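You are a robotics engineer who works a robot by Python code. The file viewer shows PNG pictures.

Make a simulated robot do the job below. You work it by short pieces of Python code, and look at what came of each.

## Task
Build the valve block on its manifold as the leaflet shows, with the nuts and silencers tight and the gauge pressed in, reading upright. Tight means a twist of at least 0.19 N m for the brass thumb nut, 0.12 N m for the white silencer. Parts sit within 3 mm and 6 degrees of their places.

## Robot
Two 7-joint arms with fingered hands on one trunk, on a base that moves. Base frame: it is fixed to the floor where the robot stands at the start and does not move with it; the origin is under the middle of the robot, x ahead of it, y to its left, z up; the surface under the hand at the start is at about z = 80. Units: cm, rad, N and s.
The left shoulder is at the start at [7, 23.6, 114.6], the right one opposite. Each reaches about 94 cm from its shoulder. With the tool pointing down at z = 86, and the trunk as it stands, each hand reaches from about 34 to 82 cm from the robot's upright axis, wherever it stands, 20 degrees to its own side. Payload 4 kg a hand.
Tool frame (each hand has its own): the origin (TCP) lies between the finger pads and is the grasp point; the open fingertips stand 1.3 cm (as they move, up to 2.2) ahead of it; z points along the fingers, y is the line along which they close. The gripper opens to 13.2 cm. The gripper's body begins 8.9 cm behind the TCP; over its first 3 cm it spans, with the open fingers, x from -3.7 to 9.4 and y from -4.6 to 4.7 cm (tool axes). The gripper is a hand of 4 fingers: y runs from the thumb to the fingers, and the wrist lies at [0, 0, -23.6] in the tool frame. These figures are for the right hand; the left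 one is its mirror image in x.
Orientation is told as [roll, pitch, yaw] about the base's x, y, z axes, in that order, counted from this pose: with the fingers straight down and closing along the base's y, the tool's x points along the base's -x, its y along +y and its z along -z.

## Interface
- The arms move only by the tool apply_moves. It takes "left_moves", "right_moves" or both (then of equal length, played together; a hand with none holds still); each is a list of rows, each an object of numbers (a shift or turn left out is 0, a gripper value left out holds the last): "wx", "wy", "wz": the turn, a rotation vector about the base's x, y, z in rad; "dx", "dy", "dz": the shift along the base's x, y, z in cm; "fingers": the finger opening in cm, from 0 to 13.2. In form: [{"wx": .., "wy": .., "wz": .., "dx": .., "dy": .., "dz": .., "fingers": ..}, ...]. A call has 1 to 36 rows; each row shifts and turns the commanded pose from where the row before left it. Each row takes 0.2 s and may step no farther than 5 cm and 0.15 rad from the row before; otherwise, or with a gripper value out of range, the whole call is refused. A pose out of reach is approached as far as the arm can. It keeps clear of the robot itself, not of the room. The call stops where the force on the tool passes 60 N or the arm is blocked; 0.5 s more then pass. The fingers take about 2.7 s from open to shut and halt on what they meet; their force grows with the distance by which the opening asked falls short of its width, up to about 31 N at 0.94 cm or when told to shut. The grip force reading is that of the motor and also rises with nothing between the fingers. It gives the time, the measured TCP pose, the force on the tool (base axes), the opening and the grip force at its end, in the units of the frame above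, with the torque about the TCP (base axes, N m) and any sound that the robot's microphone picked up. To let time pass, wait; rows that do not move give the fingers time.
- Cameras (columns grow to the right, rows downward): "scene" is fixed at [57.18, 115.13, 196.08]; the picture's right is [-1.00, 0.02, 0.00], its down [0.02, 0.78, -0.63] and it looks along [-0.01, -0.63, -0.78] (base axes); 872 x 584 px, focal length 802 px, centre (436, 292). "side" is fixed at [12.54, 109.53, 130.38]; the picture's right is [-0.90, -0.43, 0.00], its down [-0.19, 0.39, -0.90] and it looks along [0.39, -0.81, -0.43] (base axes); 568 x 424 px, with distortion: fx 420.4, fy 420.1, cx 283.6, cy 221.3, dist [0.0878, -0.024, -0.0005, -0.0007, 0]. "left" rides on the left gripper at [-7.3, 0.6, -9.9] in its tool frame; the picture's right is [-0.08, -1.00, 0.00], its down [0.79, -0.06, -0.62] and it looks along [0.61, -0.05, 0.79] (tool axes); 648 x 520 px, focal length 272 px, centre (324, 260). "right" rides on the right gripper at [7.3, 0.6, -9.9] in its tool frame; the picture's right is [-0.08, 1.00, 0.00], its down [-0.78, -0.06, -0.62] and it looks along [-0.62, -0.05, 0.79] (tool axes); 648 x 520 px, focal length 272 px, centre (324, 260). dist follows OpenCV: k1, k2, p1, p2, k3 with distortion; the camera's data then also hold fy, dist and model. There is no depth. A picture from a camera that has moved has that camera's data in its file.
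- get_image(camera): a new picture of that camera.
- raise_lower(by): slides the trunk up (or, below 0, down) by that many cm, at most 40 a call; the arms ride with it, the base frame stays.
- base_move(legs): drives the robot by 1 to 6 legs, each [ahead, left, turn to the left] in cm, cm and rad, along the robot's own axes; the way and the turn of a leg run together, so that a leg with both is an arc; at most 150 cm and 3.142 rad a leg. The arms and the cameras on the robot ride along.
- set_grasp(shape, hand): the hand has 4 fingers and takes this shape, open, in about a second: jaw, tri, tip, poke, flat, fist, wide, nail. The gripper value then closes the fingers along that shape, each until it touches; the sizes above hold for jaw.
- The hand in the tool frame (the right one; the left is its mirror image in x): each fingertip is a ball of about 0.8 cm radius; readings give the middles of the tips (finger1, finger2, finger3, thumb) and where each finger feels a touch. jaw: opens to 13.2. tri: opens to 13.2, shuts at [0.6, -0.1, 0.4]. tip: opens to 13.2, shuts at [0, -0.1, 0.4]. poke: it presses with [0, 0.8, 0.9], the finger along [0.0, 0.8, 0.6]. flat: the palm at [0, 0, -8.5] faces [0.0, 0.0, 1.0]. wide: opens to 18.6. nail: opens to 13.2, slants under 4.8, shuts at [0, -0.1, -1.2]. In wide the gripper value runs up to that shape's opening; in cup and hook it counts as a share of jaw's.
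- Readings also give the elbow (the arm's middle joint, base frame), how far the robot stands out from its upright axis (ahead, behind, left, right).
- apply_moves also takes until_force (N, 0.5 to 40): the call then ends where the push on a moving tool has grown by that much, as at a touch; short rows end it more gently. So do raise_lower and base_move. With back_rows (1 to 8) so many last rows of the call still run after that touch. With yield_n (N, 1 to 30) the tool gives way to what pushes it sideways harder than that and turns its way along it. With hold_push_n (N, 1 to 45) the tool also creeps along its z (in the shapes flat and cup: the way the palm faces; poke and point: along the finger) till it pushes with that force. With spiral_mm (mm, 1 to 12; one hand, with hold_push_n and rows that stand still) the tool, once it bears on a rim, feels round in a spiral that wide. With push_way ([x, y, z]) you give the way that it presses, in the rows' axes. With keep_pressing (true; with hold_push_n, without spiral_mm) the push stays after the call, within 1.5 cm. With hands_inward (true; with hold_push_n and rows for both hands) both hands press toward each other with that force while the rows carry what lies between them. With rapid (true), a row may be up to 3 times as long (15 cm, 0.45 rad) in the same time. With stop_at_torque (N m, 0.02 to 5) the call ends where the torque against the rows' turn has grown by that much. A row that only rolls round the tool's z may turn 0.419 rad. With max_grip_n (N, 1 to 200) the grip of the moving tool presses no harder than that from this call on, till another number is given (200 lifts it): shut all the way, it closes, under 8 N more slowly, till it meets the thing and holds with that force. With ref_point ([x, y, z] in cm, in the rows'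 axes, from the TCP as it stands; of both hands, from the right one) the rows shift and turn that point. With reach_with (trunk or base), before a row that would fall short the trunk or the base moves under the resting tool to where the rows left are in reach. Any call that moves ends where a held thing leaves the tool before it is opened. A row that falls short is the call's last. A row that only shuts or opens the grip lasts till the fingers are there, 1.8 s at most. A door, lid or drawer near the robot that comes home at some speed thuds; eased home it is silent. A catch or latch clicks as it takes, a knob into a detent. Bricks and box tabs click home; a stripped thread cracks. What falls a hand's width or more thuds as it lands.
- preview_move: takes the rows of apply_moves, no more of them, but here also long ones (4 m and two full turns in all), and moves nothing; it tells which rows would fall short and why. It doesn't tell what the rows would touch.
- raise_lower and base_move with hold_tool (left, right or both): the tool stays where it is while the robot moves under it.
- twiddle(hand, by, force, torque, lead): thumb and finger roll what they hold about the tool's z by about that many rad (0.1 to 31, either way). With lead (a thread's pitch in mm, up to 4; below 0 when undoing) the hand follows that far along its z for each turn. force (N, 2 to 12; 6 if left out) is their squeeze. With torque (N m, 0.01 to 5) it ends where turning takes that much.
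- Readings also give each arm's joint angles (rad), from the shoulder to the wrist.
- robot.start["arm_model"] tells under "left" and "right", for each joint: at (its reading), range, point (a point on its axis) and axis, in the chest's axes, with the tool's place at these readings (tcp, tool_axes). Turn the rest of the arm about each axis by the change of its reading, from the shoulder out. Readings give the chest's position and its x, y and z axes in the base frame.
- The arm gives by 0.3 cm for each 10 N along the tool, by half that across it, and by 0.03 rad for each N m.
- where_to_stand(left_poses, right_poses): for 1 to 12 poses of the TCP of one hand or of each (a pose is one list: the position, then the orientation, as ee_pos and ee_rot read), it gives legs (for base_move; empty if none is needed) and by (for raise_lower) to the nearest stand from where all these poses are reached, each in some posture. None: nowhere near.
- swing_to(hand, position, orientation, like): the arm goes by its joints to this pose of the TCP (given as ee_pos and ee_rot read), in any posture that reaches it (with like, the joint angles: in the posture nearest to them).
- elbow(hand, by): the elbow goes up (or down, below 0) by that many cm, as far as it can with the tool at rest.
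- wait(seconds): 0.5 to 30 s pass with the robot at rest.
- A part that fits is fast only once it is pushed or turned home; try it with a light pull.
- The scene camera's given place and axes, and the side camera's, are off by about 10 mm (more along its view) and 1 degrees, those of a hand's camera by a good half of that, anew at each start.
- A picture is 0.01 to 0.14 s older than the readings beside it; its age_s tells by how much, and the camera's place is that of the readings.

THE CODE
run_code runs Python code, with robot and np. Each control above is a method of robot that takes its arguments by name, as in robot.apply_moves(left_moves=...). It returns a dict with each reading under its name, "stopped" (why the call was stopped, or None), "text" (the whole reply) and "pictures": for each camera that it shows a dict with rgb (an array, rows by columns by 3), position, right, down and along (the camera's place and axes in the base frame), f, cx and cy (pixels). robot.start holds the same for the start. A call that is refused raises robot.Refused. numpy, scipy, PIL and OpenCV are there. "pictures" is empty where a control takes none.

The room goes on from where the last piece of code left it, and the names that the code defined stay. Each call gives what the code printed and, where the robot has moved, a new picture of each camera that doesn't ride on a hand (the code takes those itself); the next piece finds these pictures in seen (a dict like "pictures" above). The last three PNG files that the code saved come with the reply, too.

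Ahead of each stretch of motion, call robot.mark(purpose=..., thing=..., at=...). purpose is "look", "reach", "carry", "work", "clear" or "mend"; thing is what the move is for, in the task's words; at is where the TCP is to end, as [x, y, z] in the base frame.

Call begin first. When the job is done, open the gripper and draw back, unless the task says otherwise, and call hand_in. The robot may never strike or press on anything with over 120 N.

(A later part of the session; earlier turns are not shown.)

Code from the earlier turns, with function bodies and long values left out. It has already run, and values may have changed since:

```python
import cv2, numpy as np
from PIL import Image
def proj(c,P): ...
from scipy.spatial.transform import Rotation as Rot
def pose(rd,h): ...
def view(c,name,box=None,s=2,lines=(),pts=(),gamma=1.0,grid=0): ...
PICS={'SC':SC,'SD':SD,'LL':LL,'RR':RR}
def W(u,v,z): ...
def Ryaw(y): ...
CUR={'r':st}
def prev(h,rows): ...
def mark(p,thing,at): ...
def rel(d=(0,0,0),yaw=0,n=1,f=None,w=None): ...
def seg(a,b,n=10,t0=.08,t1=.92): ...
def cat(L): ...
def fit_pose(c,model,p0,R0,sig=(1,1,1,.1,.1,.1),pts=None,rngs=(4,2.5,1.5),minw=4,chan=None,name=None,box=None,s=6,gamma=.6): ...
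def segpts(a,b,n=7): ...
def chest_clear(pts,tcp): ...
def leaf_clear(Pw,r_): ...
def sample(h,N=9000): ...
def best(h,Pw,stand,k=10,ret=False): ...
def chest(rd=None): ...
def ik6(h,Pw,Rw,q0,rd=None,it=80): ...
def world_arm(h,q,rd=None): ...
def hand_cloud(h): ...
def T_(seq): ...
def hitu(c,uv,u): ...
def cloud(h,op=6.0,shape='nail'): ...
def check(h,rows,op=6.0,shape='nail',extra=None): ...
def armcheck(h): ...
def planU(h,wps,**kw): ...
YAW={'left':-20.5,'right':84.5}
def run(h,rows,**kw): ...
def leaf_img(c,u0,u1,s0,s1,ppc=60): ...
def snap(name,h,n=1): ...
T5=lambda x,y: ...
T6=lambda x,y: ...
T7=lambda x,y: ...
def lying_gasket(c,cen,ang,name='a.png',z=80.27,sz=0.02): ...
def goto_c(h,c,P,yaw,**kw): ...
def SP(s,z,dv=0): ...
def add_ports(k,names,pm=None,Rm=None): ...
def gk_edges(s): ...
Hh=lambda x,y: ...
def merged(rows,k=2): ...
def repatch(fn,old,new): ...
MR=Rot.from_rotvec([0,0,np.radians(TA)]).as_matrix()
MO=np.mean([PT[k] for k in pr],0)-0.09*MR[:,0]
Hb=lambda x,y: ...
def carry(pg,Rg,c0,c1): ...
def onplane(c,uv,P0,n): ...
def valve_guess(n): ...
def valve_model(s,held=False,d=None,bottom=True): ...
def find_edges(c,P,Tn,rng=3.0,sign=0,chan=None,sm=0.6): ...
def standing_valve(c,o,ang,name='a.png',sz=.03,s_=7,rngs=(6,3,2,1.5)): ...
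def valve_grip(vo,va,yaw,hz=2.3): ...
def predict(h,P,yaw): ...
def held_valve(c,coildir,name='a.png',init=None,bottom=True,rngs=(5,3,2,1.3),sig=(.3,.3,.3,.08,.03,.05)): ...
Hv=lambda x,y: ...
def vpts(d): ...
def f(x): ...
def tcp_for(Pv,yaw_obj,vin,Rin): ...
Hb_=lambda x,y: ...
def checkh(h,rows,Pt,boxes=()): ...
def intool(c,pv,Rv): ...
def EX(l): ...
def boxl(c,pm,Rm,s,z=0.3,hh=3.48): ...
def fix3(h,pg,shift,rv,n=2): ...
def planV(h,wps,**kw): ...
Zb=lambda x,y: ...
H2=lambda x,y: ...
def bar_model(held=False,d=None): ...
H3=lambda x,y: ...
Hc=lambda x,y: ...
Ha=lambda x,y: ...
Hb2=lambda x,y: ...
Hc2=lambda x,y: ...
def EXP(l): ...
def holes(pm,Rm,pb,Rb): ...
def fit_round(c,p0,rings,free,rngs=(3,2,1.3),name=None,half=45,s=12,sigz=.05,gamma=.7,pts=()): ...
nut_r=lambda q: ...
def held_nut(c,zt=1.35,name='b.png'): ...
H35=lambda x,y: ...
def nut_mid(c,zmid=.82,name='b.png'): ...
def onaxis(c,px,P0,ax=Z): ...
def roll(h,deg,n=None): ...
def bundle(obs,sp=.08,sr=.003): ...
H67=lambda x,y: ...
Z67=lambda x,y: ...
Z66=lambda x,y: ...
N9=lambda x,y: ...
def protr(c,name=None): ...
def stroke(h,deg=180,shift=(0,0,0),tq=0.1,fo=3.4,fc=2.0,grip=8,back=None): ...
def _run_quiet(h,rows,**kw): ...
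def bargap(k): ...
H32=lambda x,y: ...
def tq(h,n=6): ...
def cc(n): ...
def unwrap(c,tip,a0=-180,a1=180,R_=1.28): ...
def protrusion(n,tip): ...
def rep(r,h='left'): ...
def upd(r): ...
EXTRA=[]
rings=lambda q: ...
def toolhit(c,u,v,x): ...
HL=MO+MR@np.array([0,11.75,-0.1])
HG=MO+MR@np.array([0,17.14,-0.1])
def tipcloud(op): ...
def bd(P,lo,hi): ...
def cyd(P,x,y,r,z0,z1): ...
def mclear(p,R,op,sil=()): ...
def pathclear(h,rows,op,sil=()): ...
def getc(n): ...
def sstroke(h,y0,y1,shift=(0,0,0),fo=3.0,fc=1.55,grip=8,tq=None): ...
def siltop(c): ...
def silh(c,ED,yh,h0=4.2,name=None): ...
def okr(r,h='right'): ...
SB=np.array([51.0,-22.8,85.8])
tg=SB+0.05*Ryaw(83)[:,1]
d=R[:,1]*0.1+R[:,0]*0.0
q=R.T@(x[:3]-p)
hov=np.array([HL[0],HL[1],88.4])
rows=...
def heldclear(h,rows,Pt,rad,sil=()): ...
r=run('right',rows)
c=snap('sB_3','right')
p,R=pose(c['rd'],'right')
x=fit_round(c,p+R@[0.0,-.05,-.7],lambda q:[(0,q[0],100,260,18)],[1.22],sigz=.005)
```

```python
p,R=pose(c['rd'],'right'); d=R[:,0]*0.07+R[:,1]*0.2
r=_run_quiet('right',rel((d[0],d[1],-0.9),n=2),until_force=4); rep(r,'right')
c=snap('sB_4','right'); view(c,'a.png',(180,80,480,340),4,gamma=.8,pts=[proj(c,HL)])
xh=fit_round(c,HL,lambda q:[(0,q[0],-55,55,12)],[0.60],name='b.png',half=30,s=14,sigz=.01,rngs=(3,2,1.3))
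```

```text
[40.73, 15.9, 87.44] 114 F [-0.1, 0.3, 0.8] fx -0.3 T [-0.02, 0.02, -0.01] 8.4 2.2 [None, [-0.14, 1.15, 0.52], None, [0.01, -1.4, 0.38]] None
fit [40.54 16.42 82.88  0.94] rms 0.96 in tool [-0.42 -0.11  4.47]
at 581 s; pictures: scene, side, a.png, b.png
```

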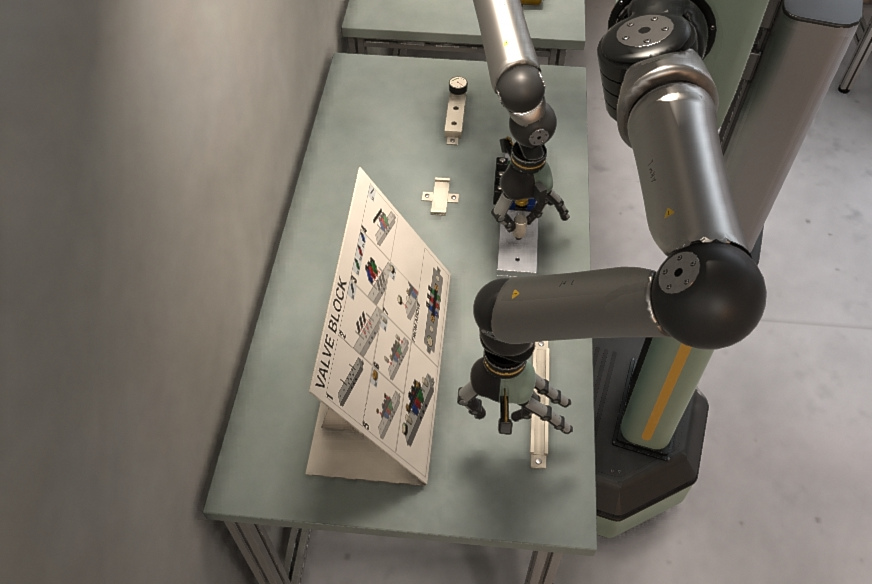

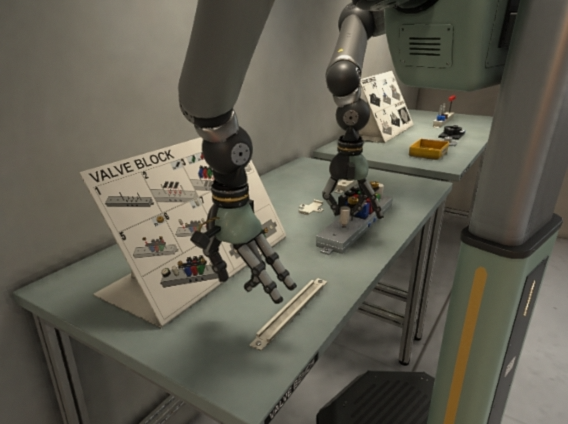

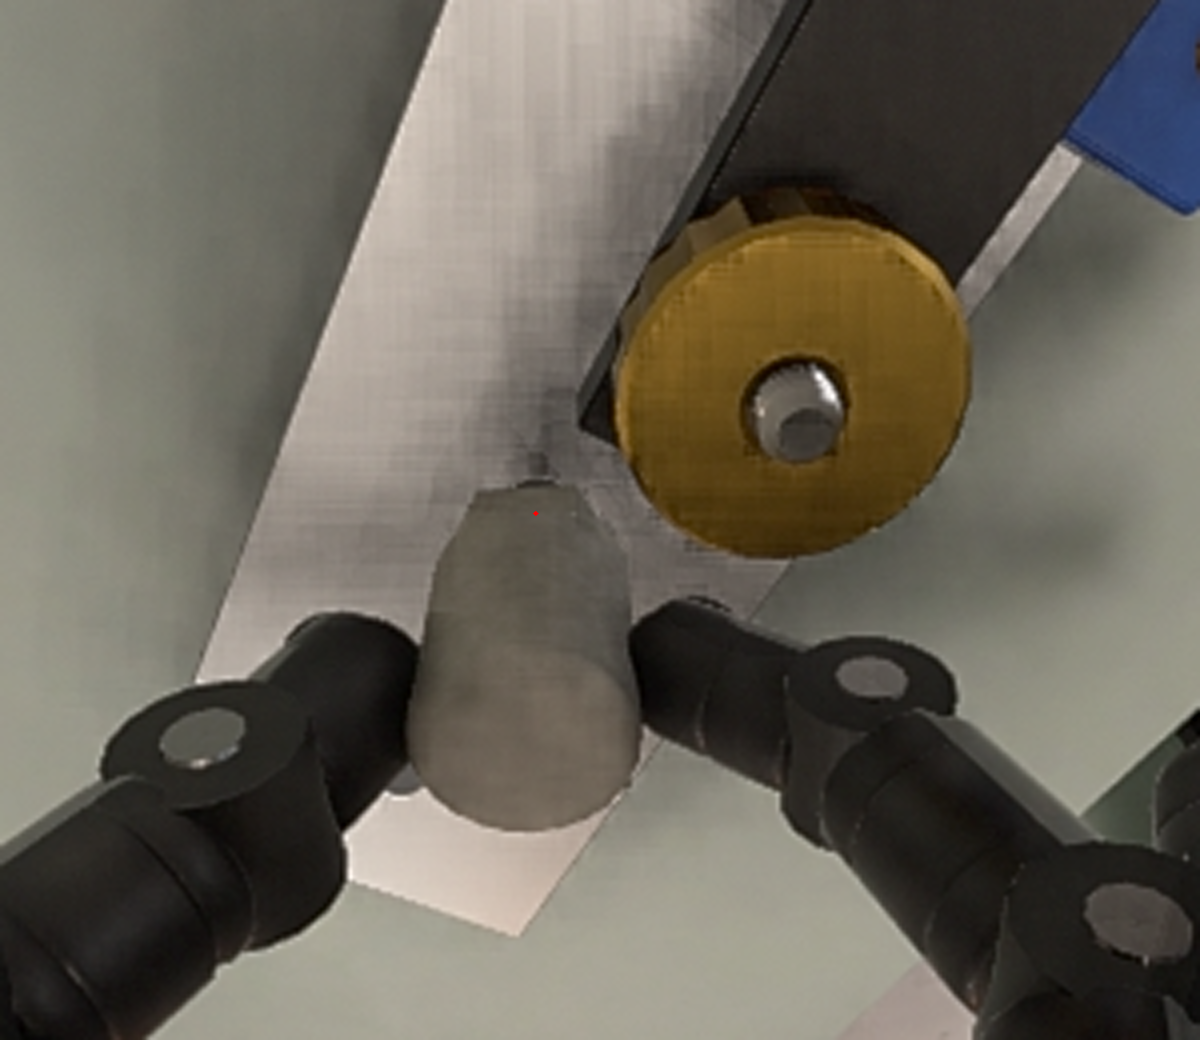

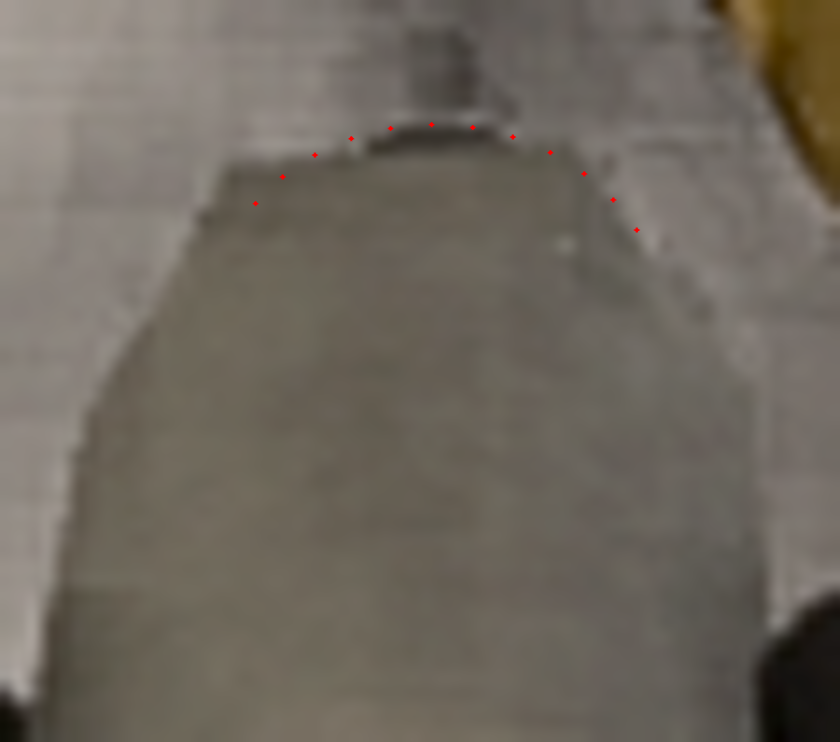

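```python
EDL=cat([seg((3.55,7.0,-.1),(3.55,14.5,-.1),14),seg((-3.55,19.9,-.1),(-0.8,19.9,-.1),8),seg((-3.55,19.7,-.1),(-3.55,17.0,-.1),8)])
cb3,cb4=getc('sB_3'),getc('sB_4')
res=[]
for cx,st,hp in ((cb3,(826,357),(557,470)),(cb4,(806,436),None)):
    pts=[(np.array([0,7.2,6.47]),np.array([180+st[0]/4-.4,80+st[1]/4-.4]))]
    if hp: pts.append((np.array([0,11.75,-.1]),proj(cx,[40.7,16.13,82.88])))
    pm,Rm,rms=fit_pose(cx,EDL,MO,MR,sig=(.3,.3,.3,.004,.004,.01),pts=pts,rngs=(4,2.5,1.5),name='a.png',box=(180,80,480,340),s=4,gamma=.8)
    p,R=pose(cx['rd'],'right'); h_=pm+Rm@[0,11.75,-.1]; print(rms,MR.T@(pm-MO),'hole in tool',R.T@(h_-p),proj(cx,h_), 'near rim px',proj(cx,h_+0.61*R[:,0]))
```

```text
0.8266356064174344 [-0.06  0.05  0.01] hole in tool [0.23 0.22 5.17] [318.83 198.3 ] near rim px [317.92 188.34]
0.3484419074593853 [-0.09 -0.01  0.07] hole in tool [-0.02 -0.05  4.38] [314.3  208.83] near rim px [313.25 198.84]
at 581 s; pictures: a.png
```

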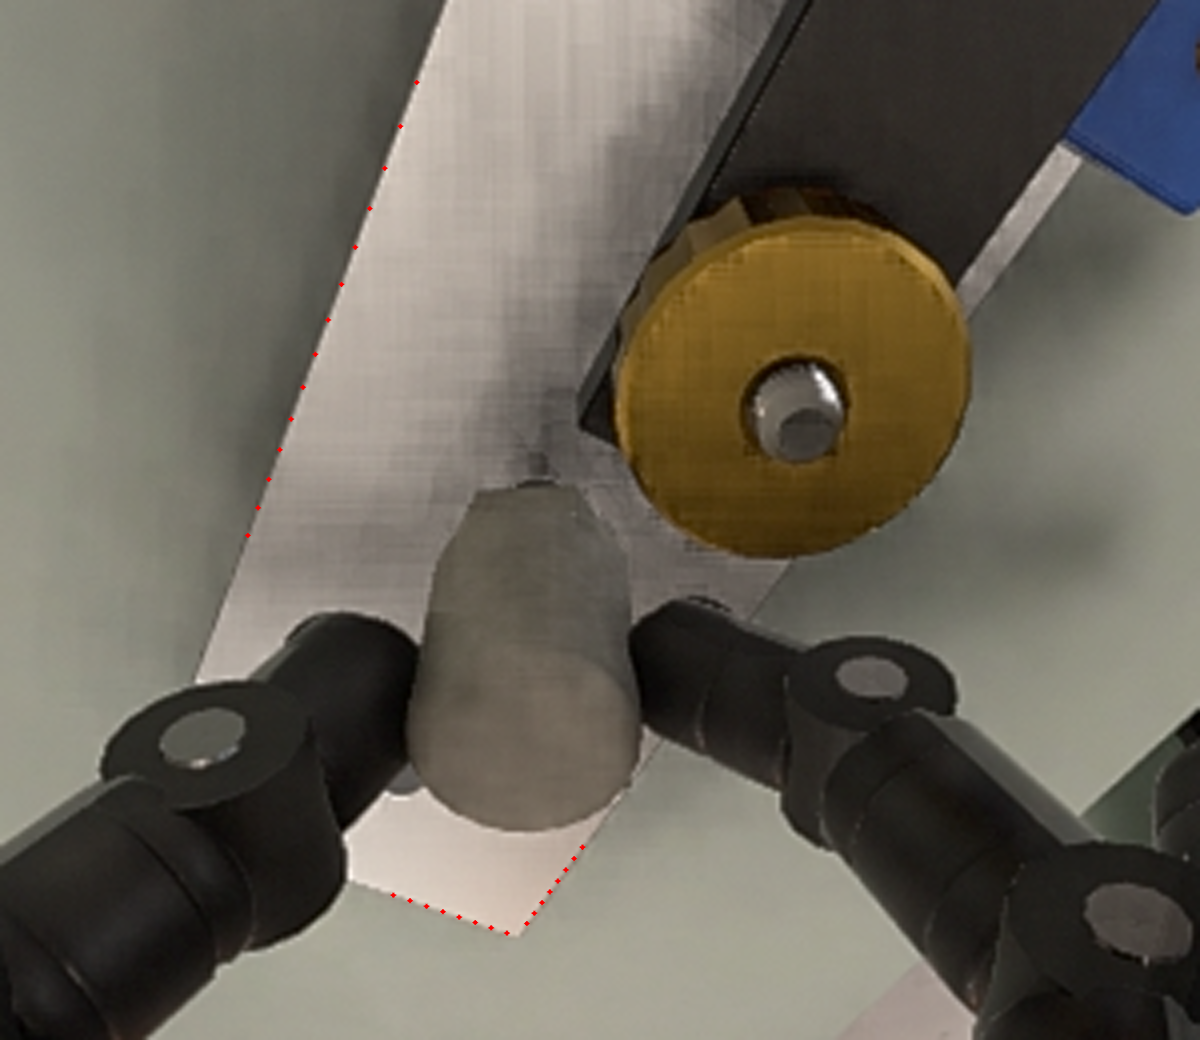

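```python
p,R=pose(c['rd'],'right'); d=R[:,0]*-0.09
r=_run_quiet('right',rel((d[0],d[1],-0.2))+rel((0,0,-1.2),n=8),until_force=4); rep(r,'right')
c=snap('sB_5','right'); view(c,'a.png',(180,80,480,340),4,gamma=.8)
EDL2=cat([seg((3.55,7.0,-.1),(3.55,13.5,-.1),14),seg((-3.55,19.9,-.1),(-0.8,19.9,-.1),8),seg((-3.55,19.7,-.1),(-3.55,17.0,-.1),8)])
silh(c,EDL2,11.75,h0=4.4,name='b.png')
s=robot.get_image(camera='side')['pictures']['side']; view(s,'c.png',(315,185,375,245),14)
```

```text
[40.58, 15.95, 86.63] 114 F [1.0, -1.5, 1.8] fx 1.8 T [0.03, 0.01, 0.03] 7.9 2.17 [None, [0.0, 0.98, 0.44], None, [0.02, -1.42, 0.33]] stopped in row 8 (right hand): the force on the tool changed by as much as was asked; the commanded pose now lies on the row's line, as far along as the tool got
man rms 0.17 shift [0.02 0.19 0.1 ] top above face 4.230 side -0.034
at 583 s; pictures: scene, side, a.png, b.png, c.png
```

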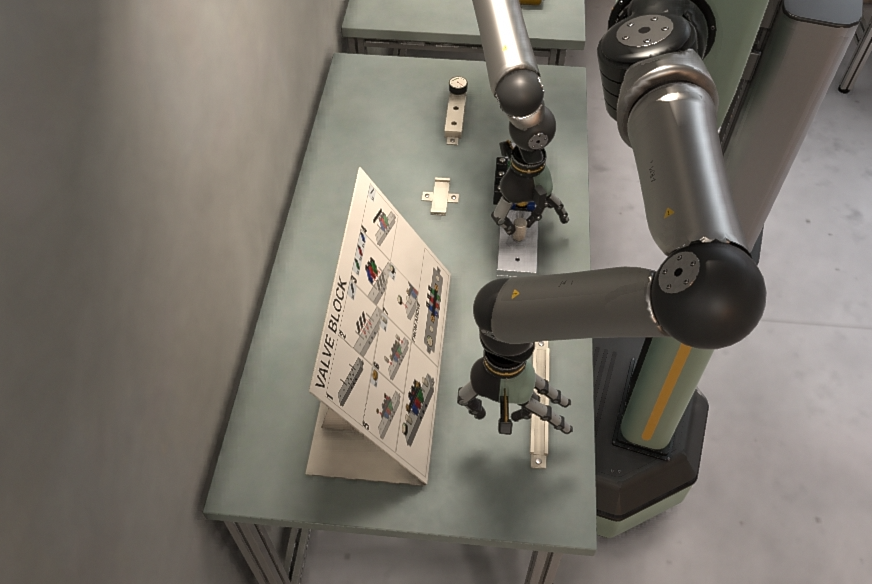

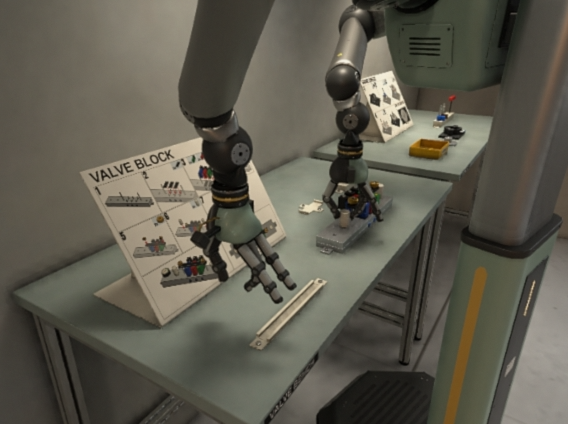

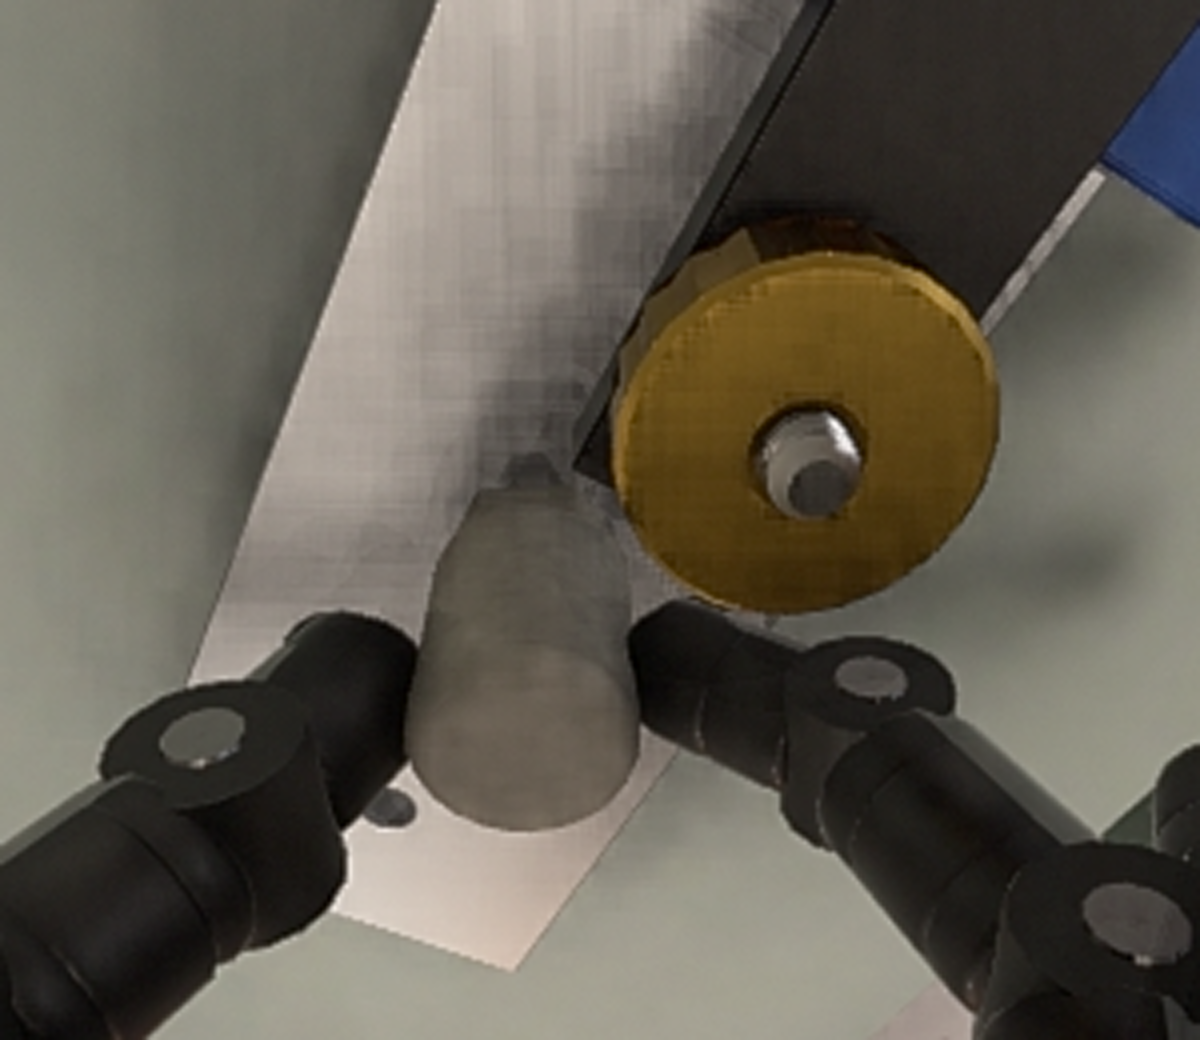

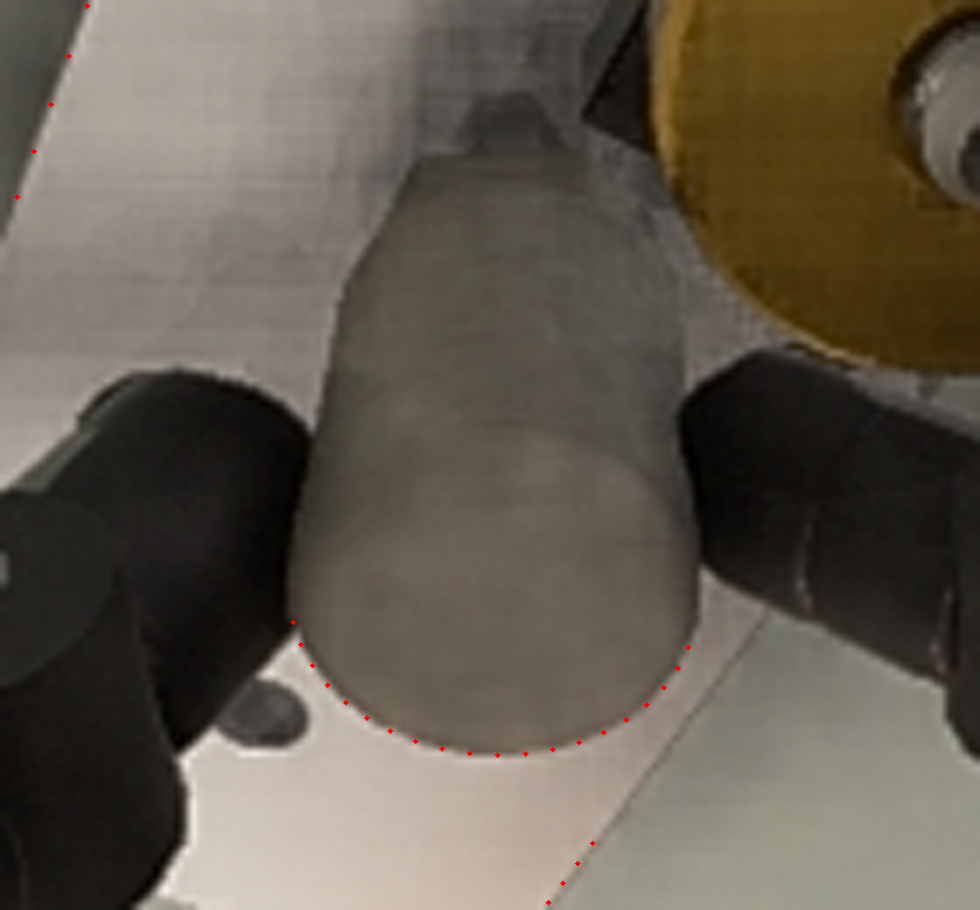

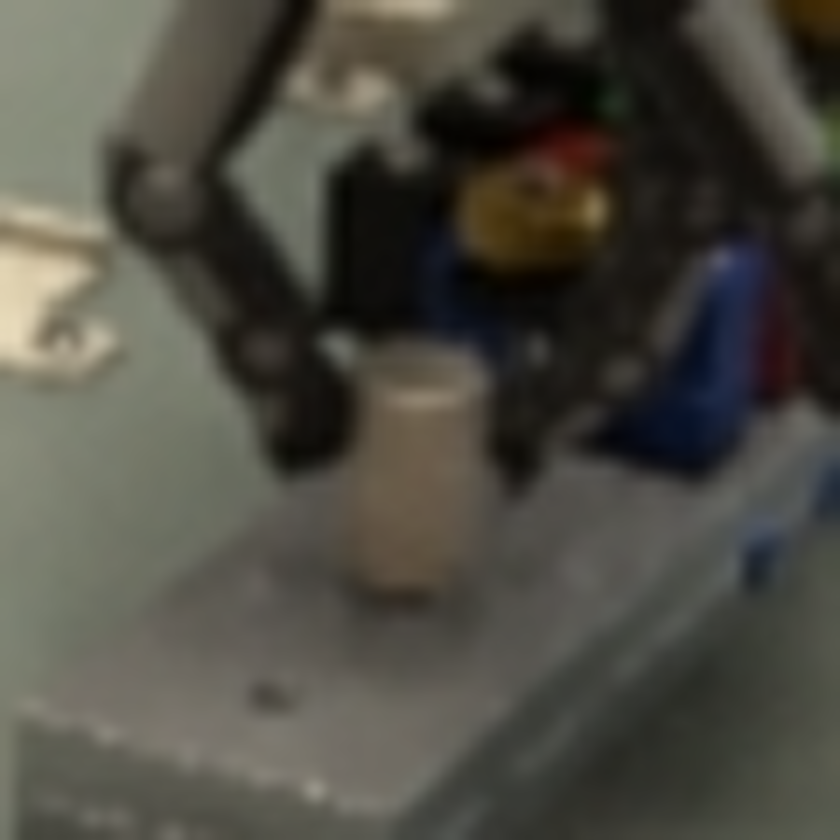

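```python
mark('work','white silencer',[40.65,16.0,86.4])
r=run('right',rel(n=5,yaw=-75),hold_push_n=2.5); rep(r,'right')
c=snap('sB_6','right'); view(c,'a.png',(180,80,480,340),4,gamma=.8,lines=[proj(c,np.array([MO+MR@np.array(q) for q in [(3.55,5,-.1),(3.55,19.9,-.1),(-3.55,19.9,-.1),(-3.55,5,-.1)]]))])
r=_run_quiet('right',rel((0,0,0.3),n=3)+rel(n=2),until_force=5); rep(r,'right'); print(r.get('right_mean force'))
```

```text
stopped: None t 584.8 | ee_pos=[40.68, 16.11, 86.42] ee_rot=[0.002, -0.001, 0.683] wrist_force=[-1.8, 1.9, 1.5] ft_torque=[0.06, -0.01, -0.01] opening=2.15 gripper_force=7.8 joint angles=[1.201, -0.127, -1.958, 1.876, -1.358, -0.452, 0.988] elbow=[46.18, -10.94, 123.92]
  > right_touch: [-, [-0.03, 1.13, 0.55], -, [-0.1, -1.31, 0.25]]
  > right joints allow a turn about the tool's z of: [1.92, -4.189]
[40.68, 16.11, 86.42] 39 F [-1.8, 1.9, 1.5] fx 0.2 T [0.06, -0.01, -0.01] 7.8 2.15 [None, [-0.03, 1.13, 0.55], None, [-0.1, -1.31, 0.25]] None
[40.72, 16.04, 86.65] 39 F [0.4, 1.1, -4.8] fx -1.0 T [-0.01, 0.01, 0.01] 7.4 2.11 [None, [-0.05, 1.23, 0.42], None, [-0.08, -1.28, 0.28]] None
[0.92, 2.12, -3.54]
at 586 s; pictures: scene, side, a.png
```

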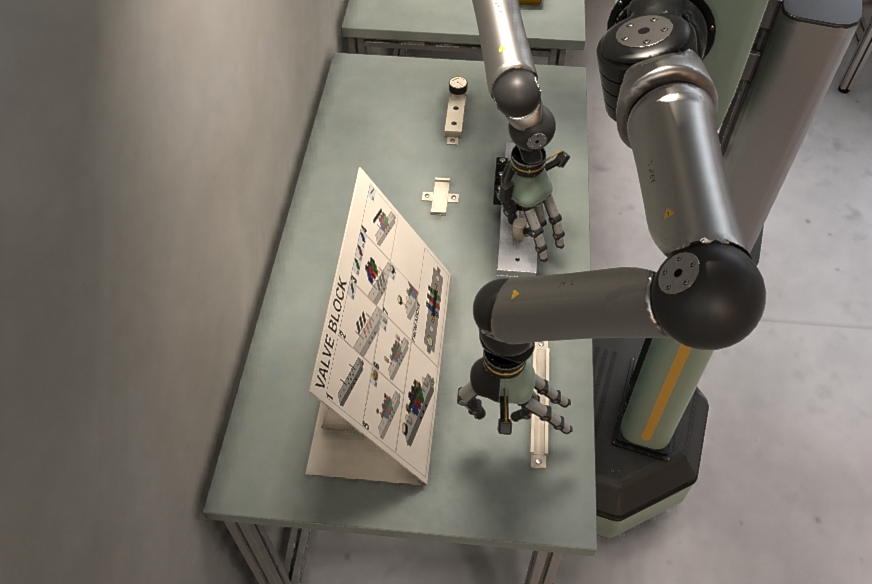

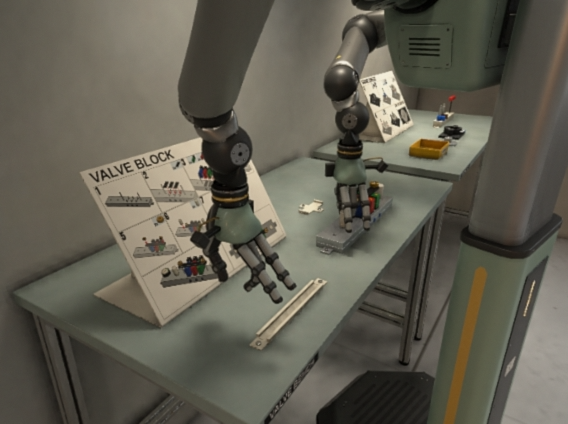

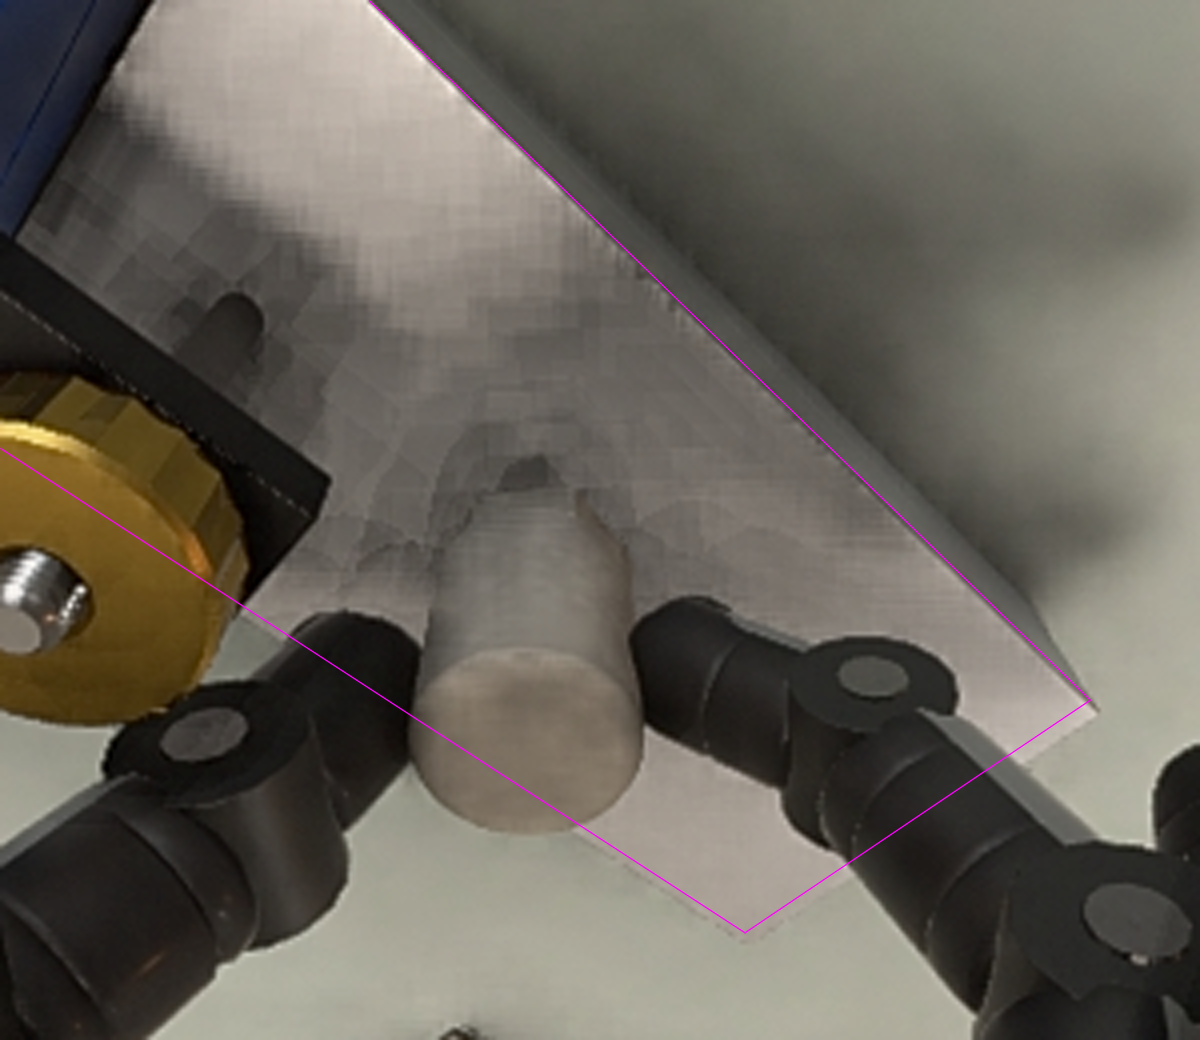

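```python
EDL3=cat([seg((-3.55,8.0,-.1),(-3.55,19.5,-.1),16),seg((3.55,19.9,-.1),(1.8,19.9,-.1),6),seg((-3.55,19.9,-.1),(-2.3,19.9,-.1),5),seg((3.55,16.6,-.1),(3.55,19.8,-.1),8),seg((3.55,9.2,-.1),(3.55,10.0,-.1),4)])
silh(getc('sB_6'),EDL3,11.75,h0=4.3)
for k in range(5):
    r=sstroke('right',118,39,shift=(0.0,0.05,-0.35) if k==0 else (0,0,-0.03))
    if not okr(r): break
c=snap('sB_7','right'); silh(c,EDL3,11.75,h0=4.1,name='a.png'); print(EXTRA)
```

```text
man rms 1.00 shift [-0.01  0.18  0.13] top above face 4.247 side 0.023
589.4 [40.74, 16.07, 86.38] 39 F [-0.3, 3.3, 0.4] fx -1.8 T [0.05, 0.06, 0.03] 8.0 2.09 [None, [-0.02, 1.18, 0.5], None, [0.1, -1.23, 0.32]] None
593.5 [40.74, 15.98, 86.27] 39 F [1.6, 4.1, -0.3] fx -3.8 T [0.04, 0.0, 0.01] 7.7 2.21 [None, [-0.03, 1.23, 0.51], None, [0.07, -1.33, 0.31]] None
597.8 [40.63, 16.05, 86.42] 39 F [1.2, 2.0, -0.3] fx -2.2 T [0.02, -0.01, 0.0] 8.0 2.22 [None, [-0.02, 1.17, 0.48], None, [-0.07, -1.34, 0.28]] None
602.0 [40.61, 16.0, 86.43] 39 F [1.5, 2.0, 0.1] fx -2.4 T [0.02, -0.01, 0.02] 7.8 2.14 [None, [-0.15, 1.23, 0.49], None, [-0.02, -1.32, 0.45]] None
606.3 [40.7, 16.13, 86.17] 39 F [2.9, 3.1, 0.6] fx -4.2 T [0.01, 0.0, 0.01] 7.8 1.99 [None, [0.01, 1.19, 0.5], None, [-0.05, -1.35, 0.37]] None
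man rms 0.93 shift [-0.15  0.07  0.18] top above face 4.093 side -0.059
[]
at 606 s; pictures: scene, side, a.png
```

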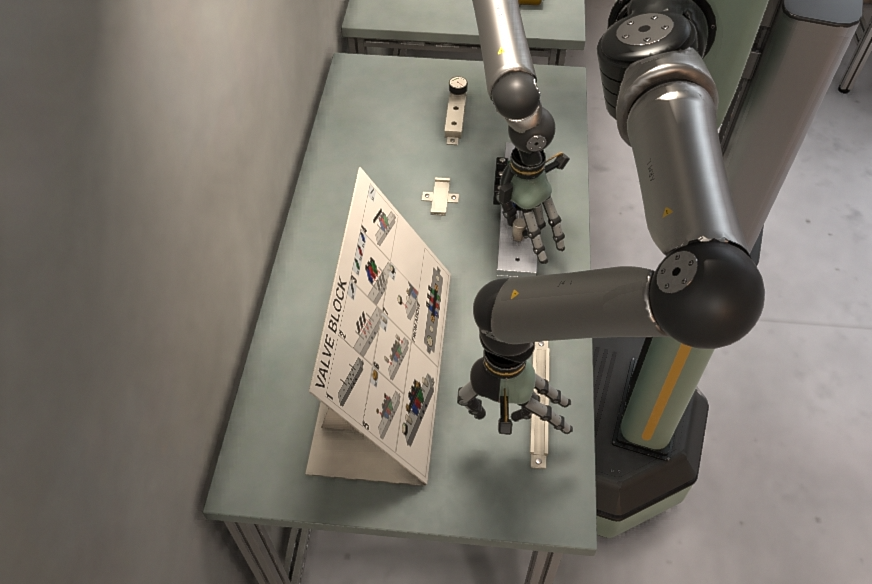

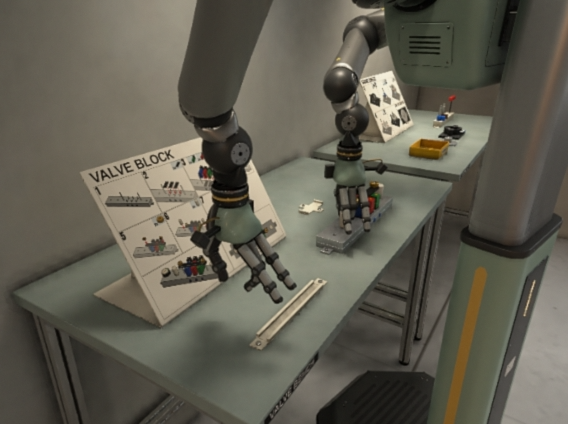

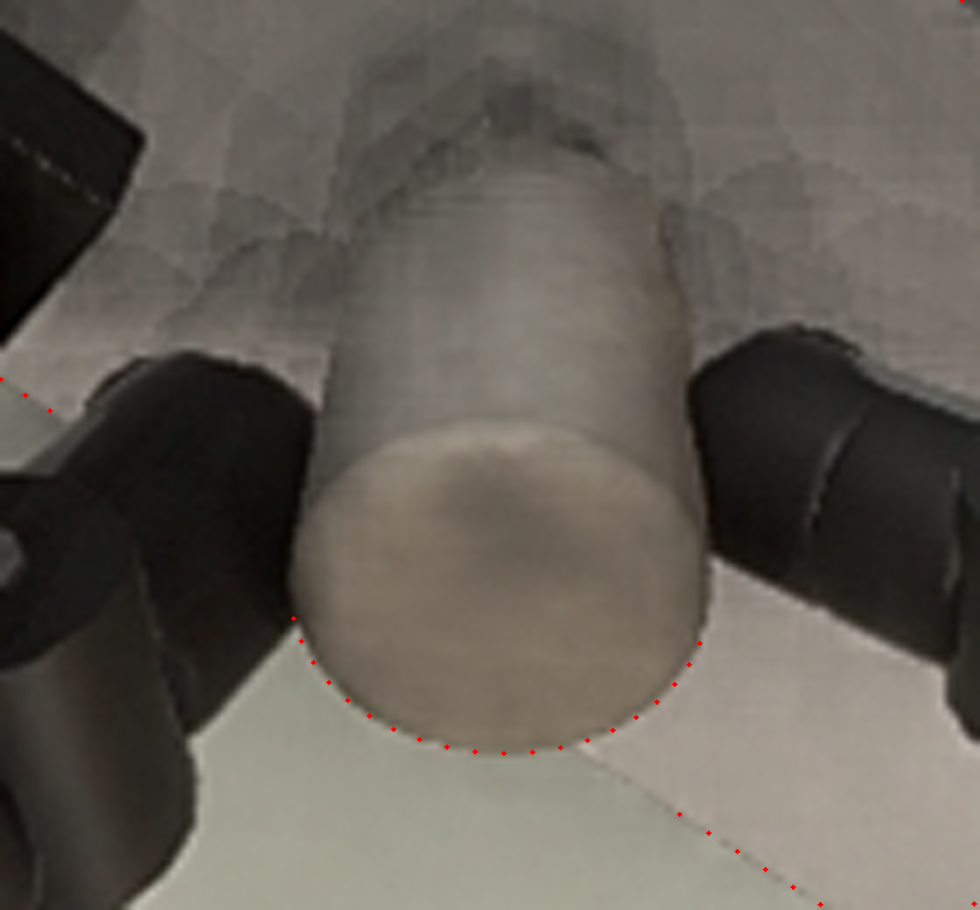

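```python
for k in range(10):
    r=sstroke('right',118,39,shift=(0.05,0.09,-0.04) if k==0 else (0,0,-0.035),tq=None if k<5 else 0.1)
    if not okr(r): break
print(k)
c=snap('sB_8','right'); silh(c,EDL3,11.75,h0=3.9,name='a.png'); print(EXTRA)
```

```text
609.8 [40.7, 16.17, 86.13] 39 F [-0.5, -1.0, 0.7] fx 1.0 T [0.0, 0.0, 0.04] 8.1 2.07 [None, [-0.05, 1.22, 0.47], None, [0.04, -1.24, 0.26]] None
614.1 [40.68, 16.13, 86.06] 39 F [1.3, -0.8, -0.4] fx -0.5 T [0.02, -0.03, 0.02] 7.9 2.21 [None, [0.15, 1.2, 0.47], None, [0.08, -1.24, 0.27]] None
618.4 [40.77, 16.13, 86.04] 39 F [2.9, 1.1, -2.5] fx -3.0 T [0.0, 0.0, 0.05] 7.7 2.04 [None, [-0.04, 1.2, 0.5], None, [0.02, -1.15, 0.42]] None
622.5 [40.73, 16.09, 86.0] 39 F [3.0, 0.8, 0.2] fx -2.8 T [-0.02, -0.01, 0.04] 8.6 1.89 [None, [-0.01, 1.21, 0.49], None, [0.03, -1.31, 0.39]] None
626.5 [40.83, 16.13, 86.01] 39 F [2.0, 1.6, 0.3] fx -2.6 T [0.01, 0.0, 0.02] 7.4 2.05 [None, [0.1, 1.21, 0.47], None, [-0.06, -1.33, 0.31]] None
631.3 [40.77, 16.14, 85.94] 39 F [-0.7, -2.8, -0.4] fx 2.3 T [-0.03, 0.04, -0.02] 7.9 2.09 [None, [0.03, 1.21, 0.52], None, [0.05, -1.32, 0.34]] None
636.3 [40.8, 16.17, 85.99] 39 F [2.3, 0.8, -0.5] fx -2.3 T [-0.02, 0.02, 0.01] 7.9 2.08 [None, [-0.02, 1.15, 0.51], None, [-0.02, -1.35, 0.28]] None
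641.4 [40.62, 16.11, 85.98] 40 F [0.0, -1.6, -0.3] fx 1.0 T [0.0, -0.01, 0.13] 8.2 2.08 [None, [-0.02, 1.2, 0.57], None, [0.09, -1.34, 0.33]] stopped in row 4 (right hand): the torque grew by the amount asked; the commanded pose is now the measured one
7
man rms 0.93 shift [-0.07  0.06 -0.03] top above face 3.953 side -0.125
[]
at 641 s; pictures: scene, side, a.png
```

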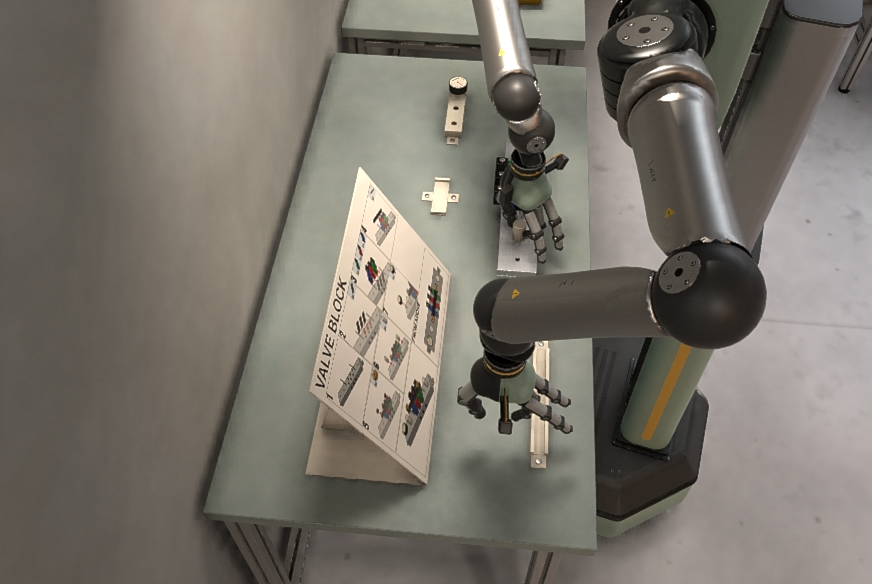

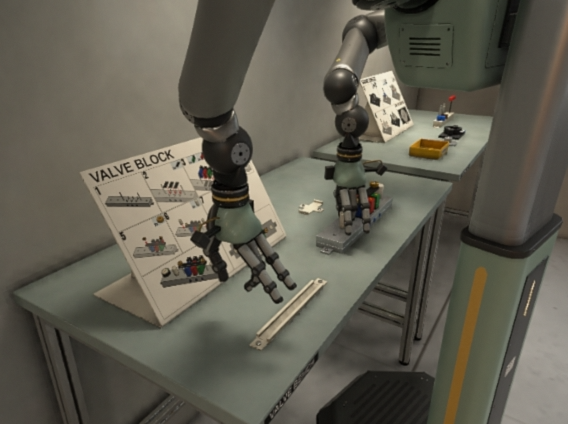

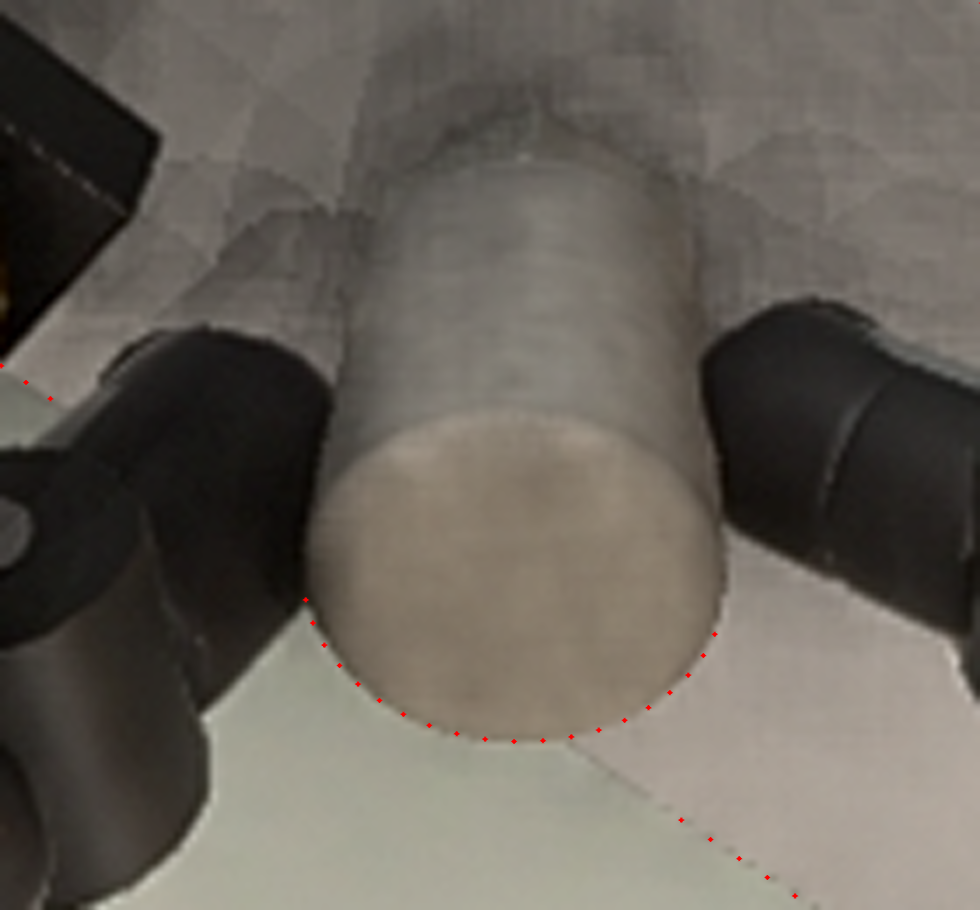

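```python
r=_run_quiet('right',rel((0.04,0.0,-0.05),f=3.0)+rel(n=3,yaw=97-YAW['right'])+rel(f=1.2)+rel(yaw=-15,n=3),max_grip_n=12); rep(r,'right')
for k in range(2):
    p,R=pose(r,'right'); fx=np.dot(r['right_wrist_force'],R[:,0])
    if r['right_ft_torque'][2]>0.16 or abs(fx)>5: break
    r=_run_quiet('right',rel(yaw=-7,n=2)); rep(r,'right')
T=tq('right',3); print(EXTRA)
c=snap('sB_9','right'); view(c,'a.png',(180,80,480,340),4,gamma=.8)
```

```text
[40.69, 16.03, 85.82] 82 F [-0.2, 3.4, 0.3] fx -3.3 T [0.04, 0.03, 0.16] 11.5 1.97 [None, [0.05, 1.23, 0.45], None, [0.01, -1.21, 0.31]] None
[40.7, 16.07, 85.9] 76 F [-0.5, 1.7, -0.5] fx -1.5 T [0.03, 0.04, 0.19] 12.2 1.97 [None, [0.01, 1.17, 0.58], None, [-0.04, -1.18, 0.32]] None
[[-0.01  0.02  0.02]
 [ 0.22  0.15  0.17]] [0.01 0.18] [0.01 0.03]
[]
at 648 s; pictures: scene, side, a.png
```

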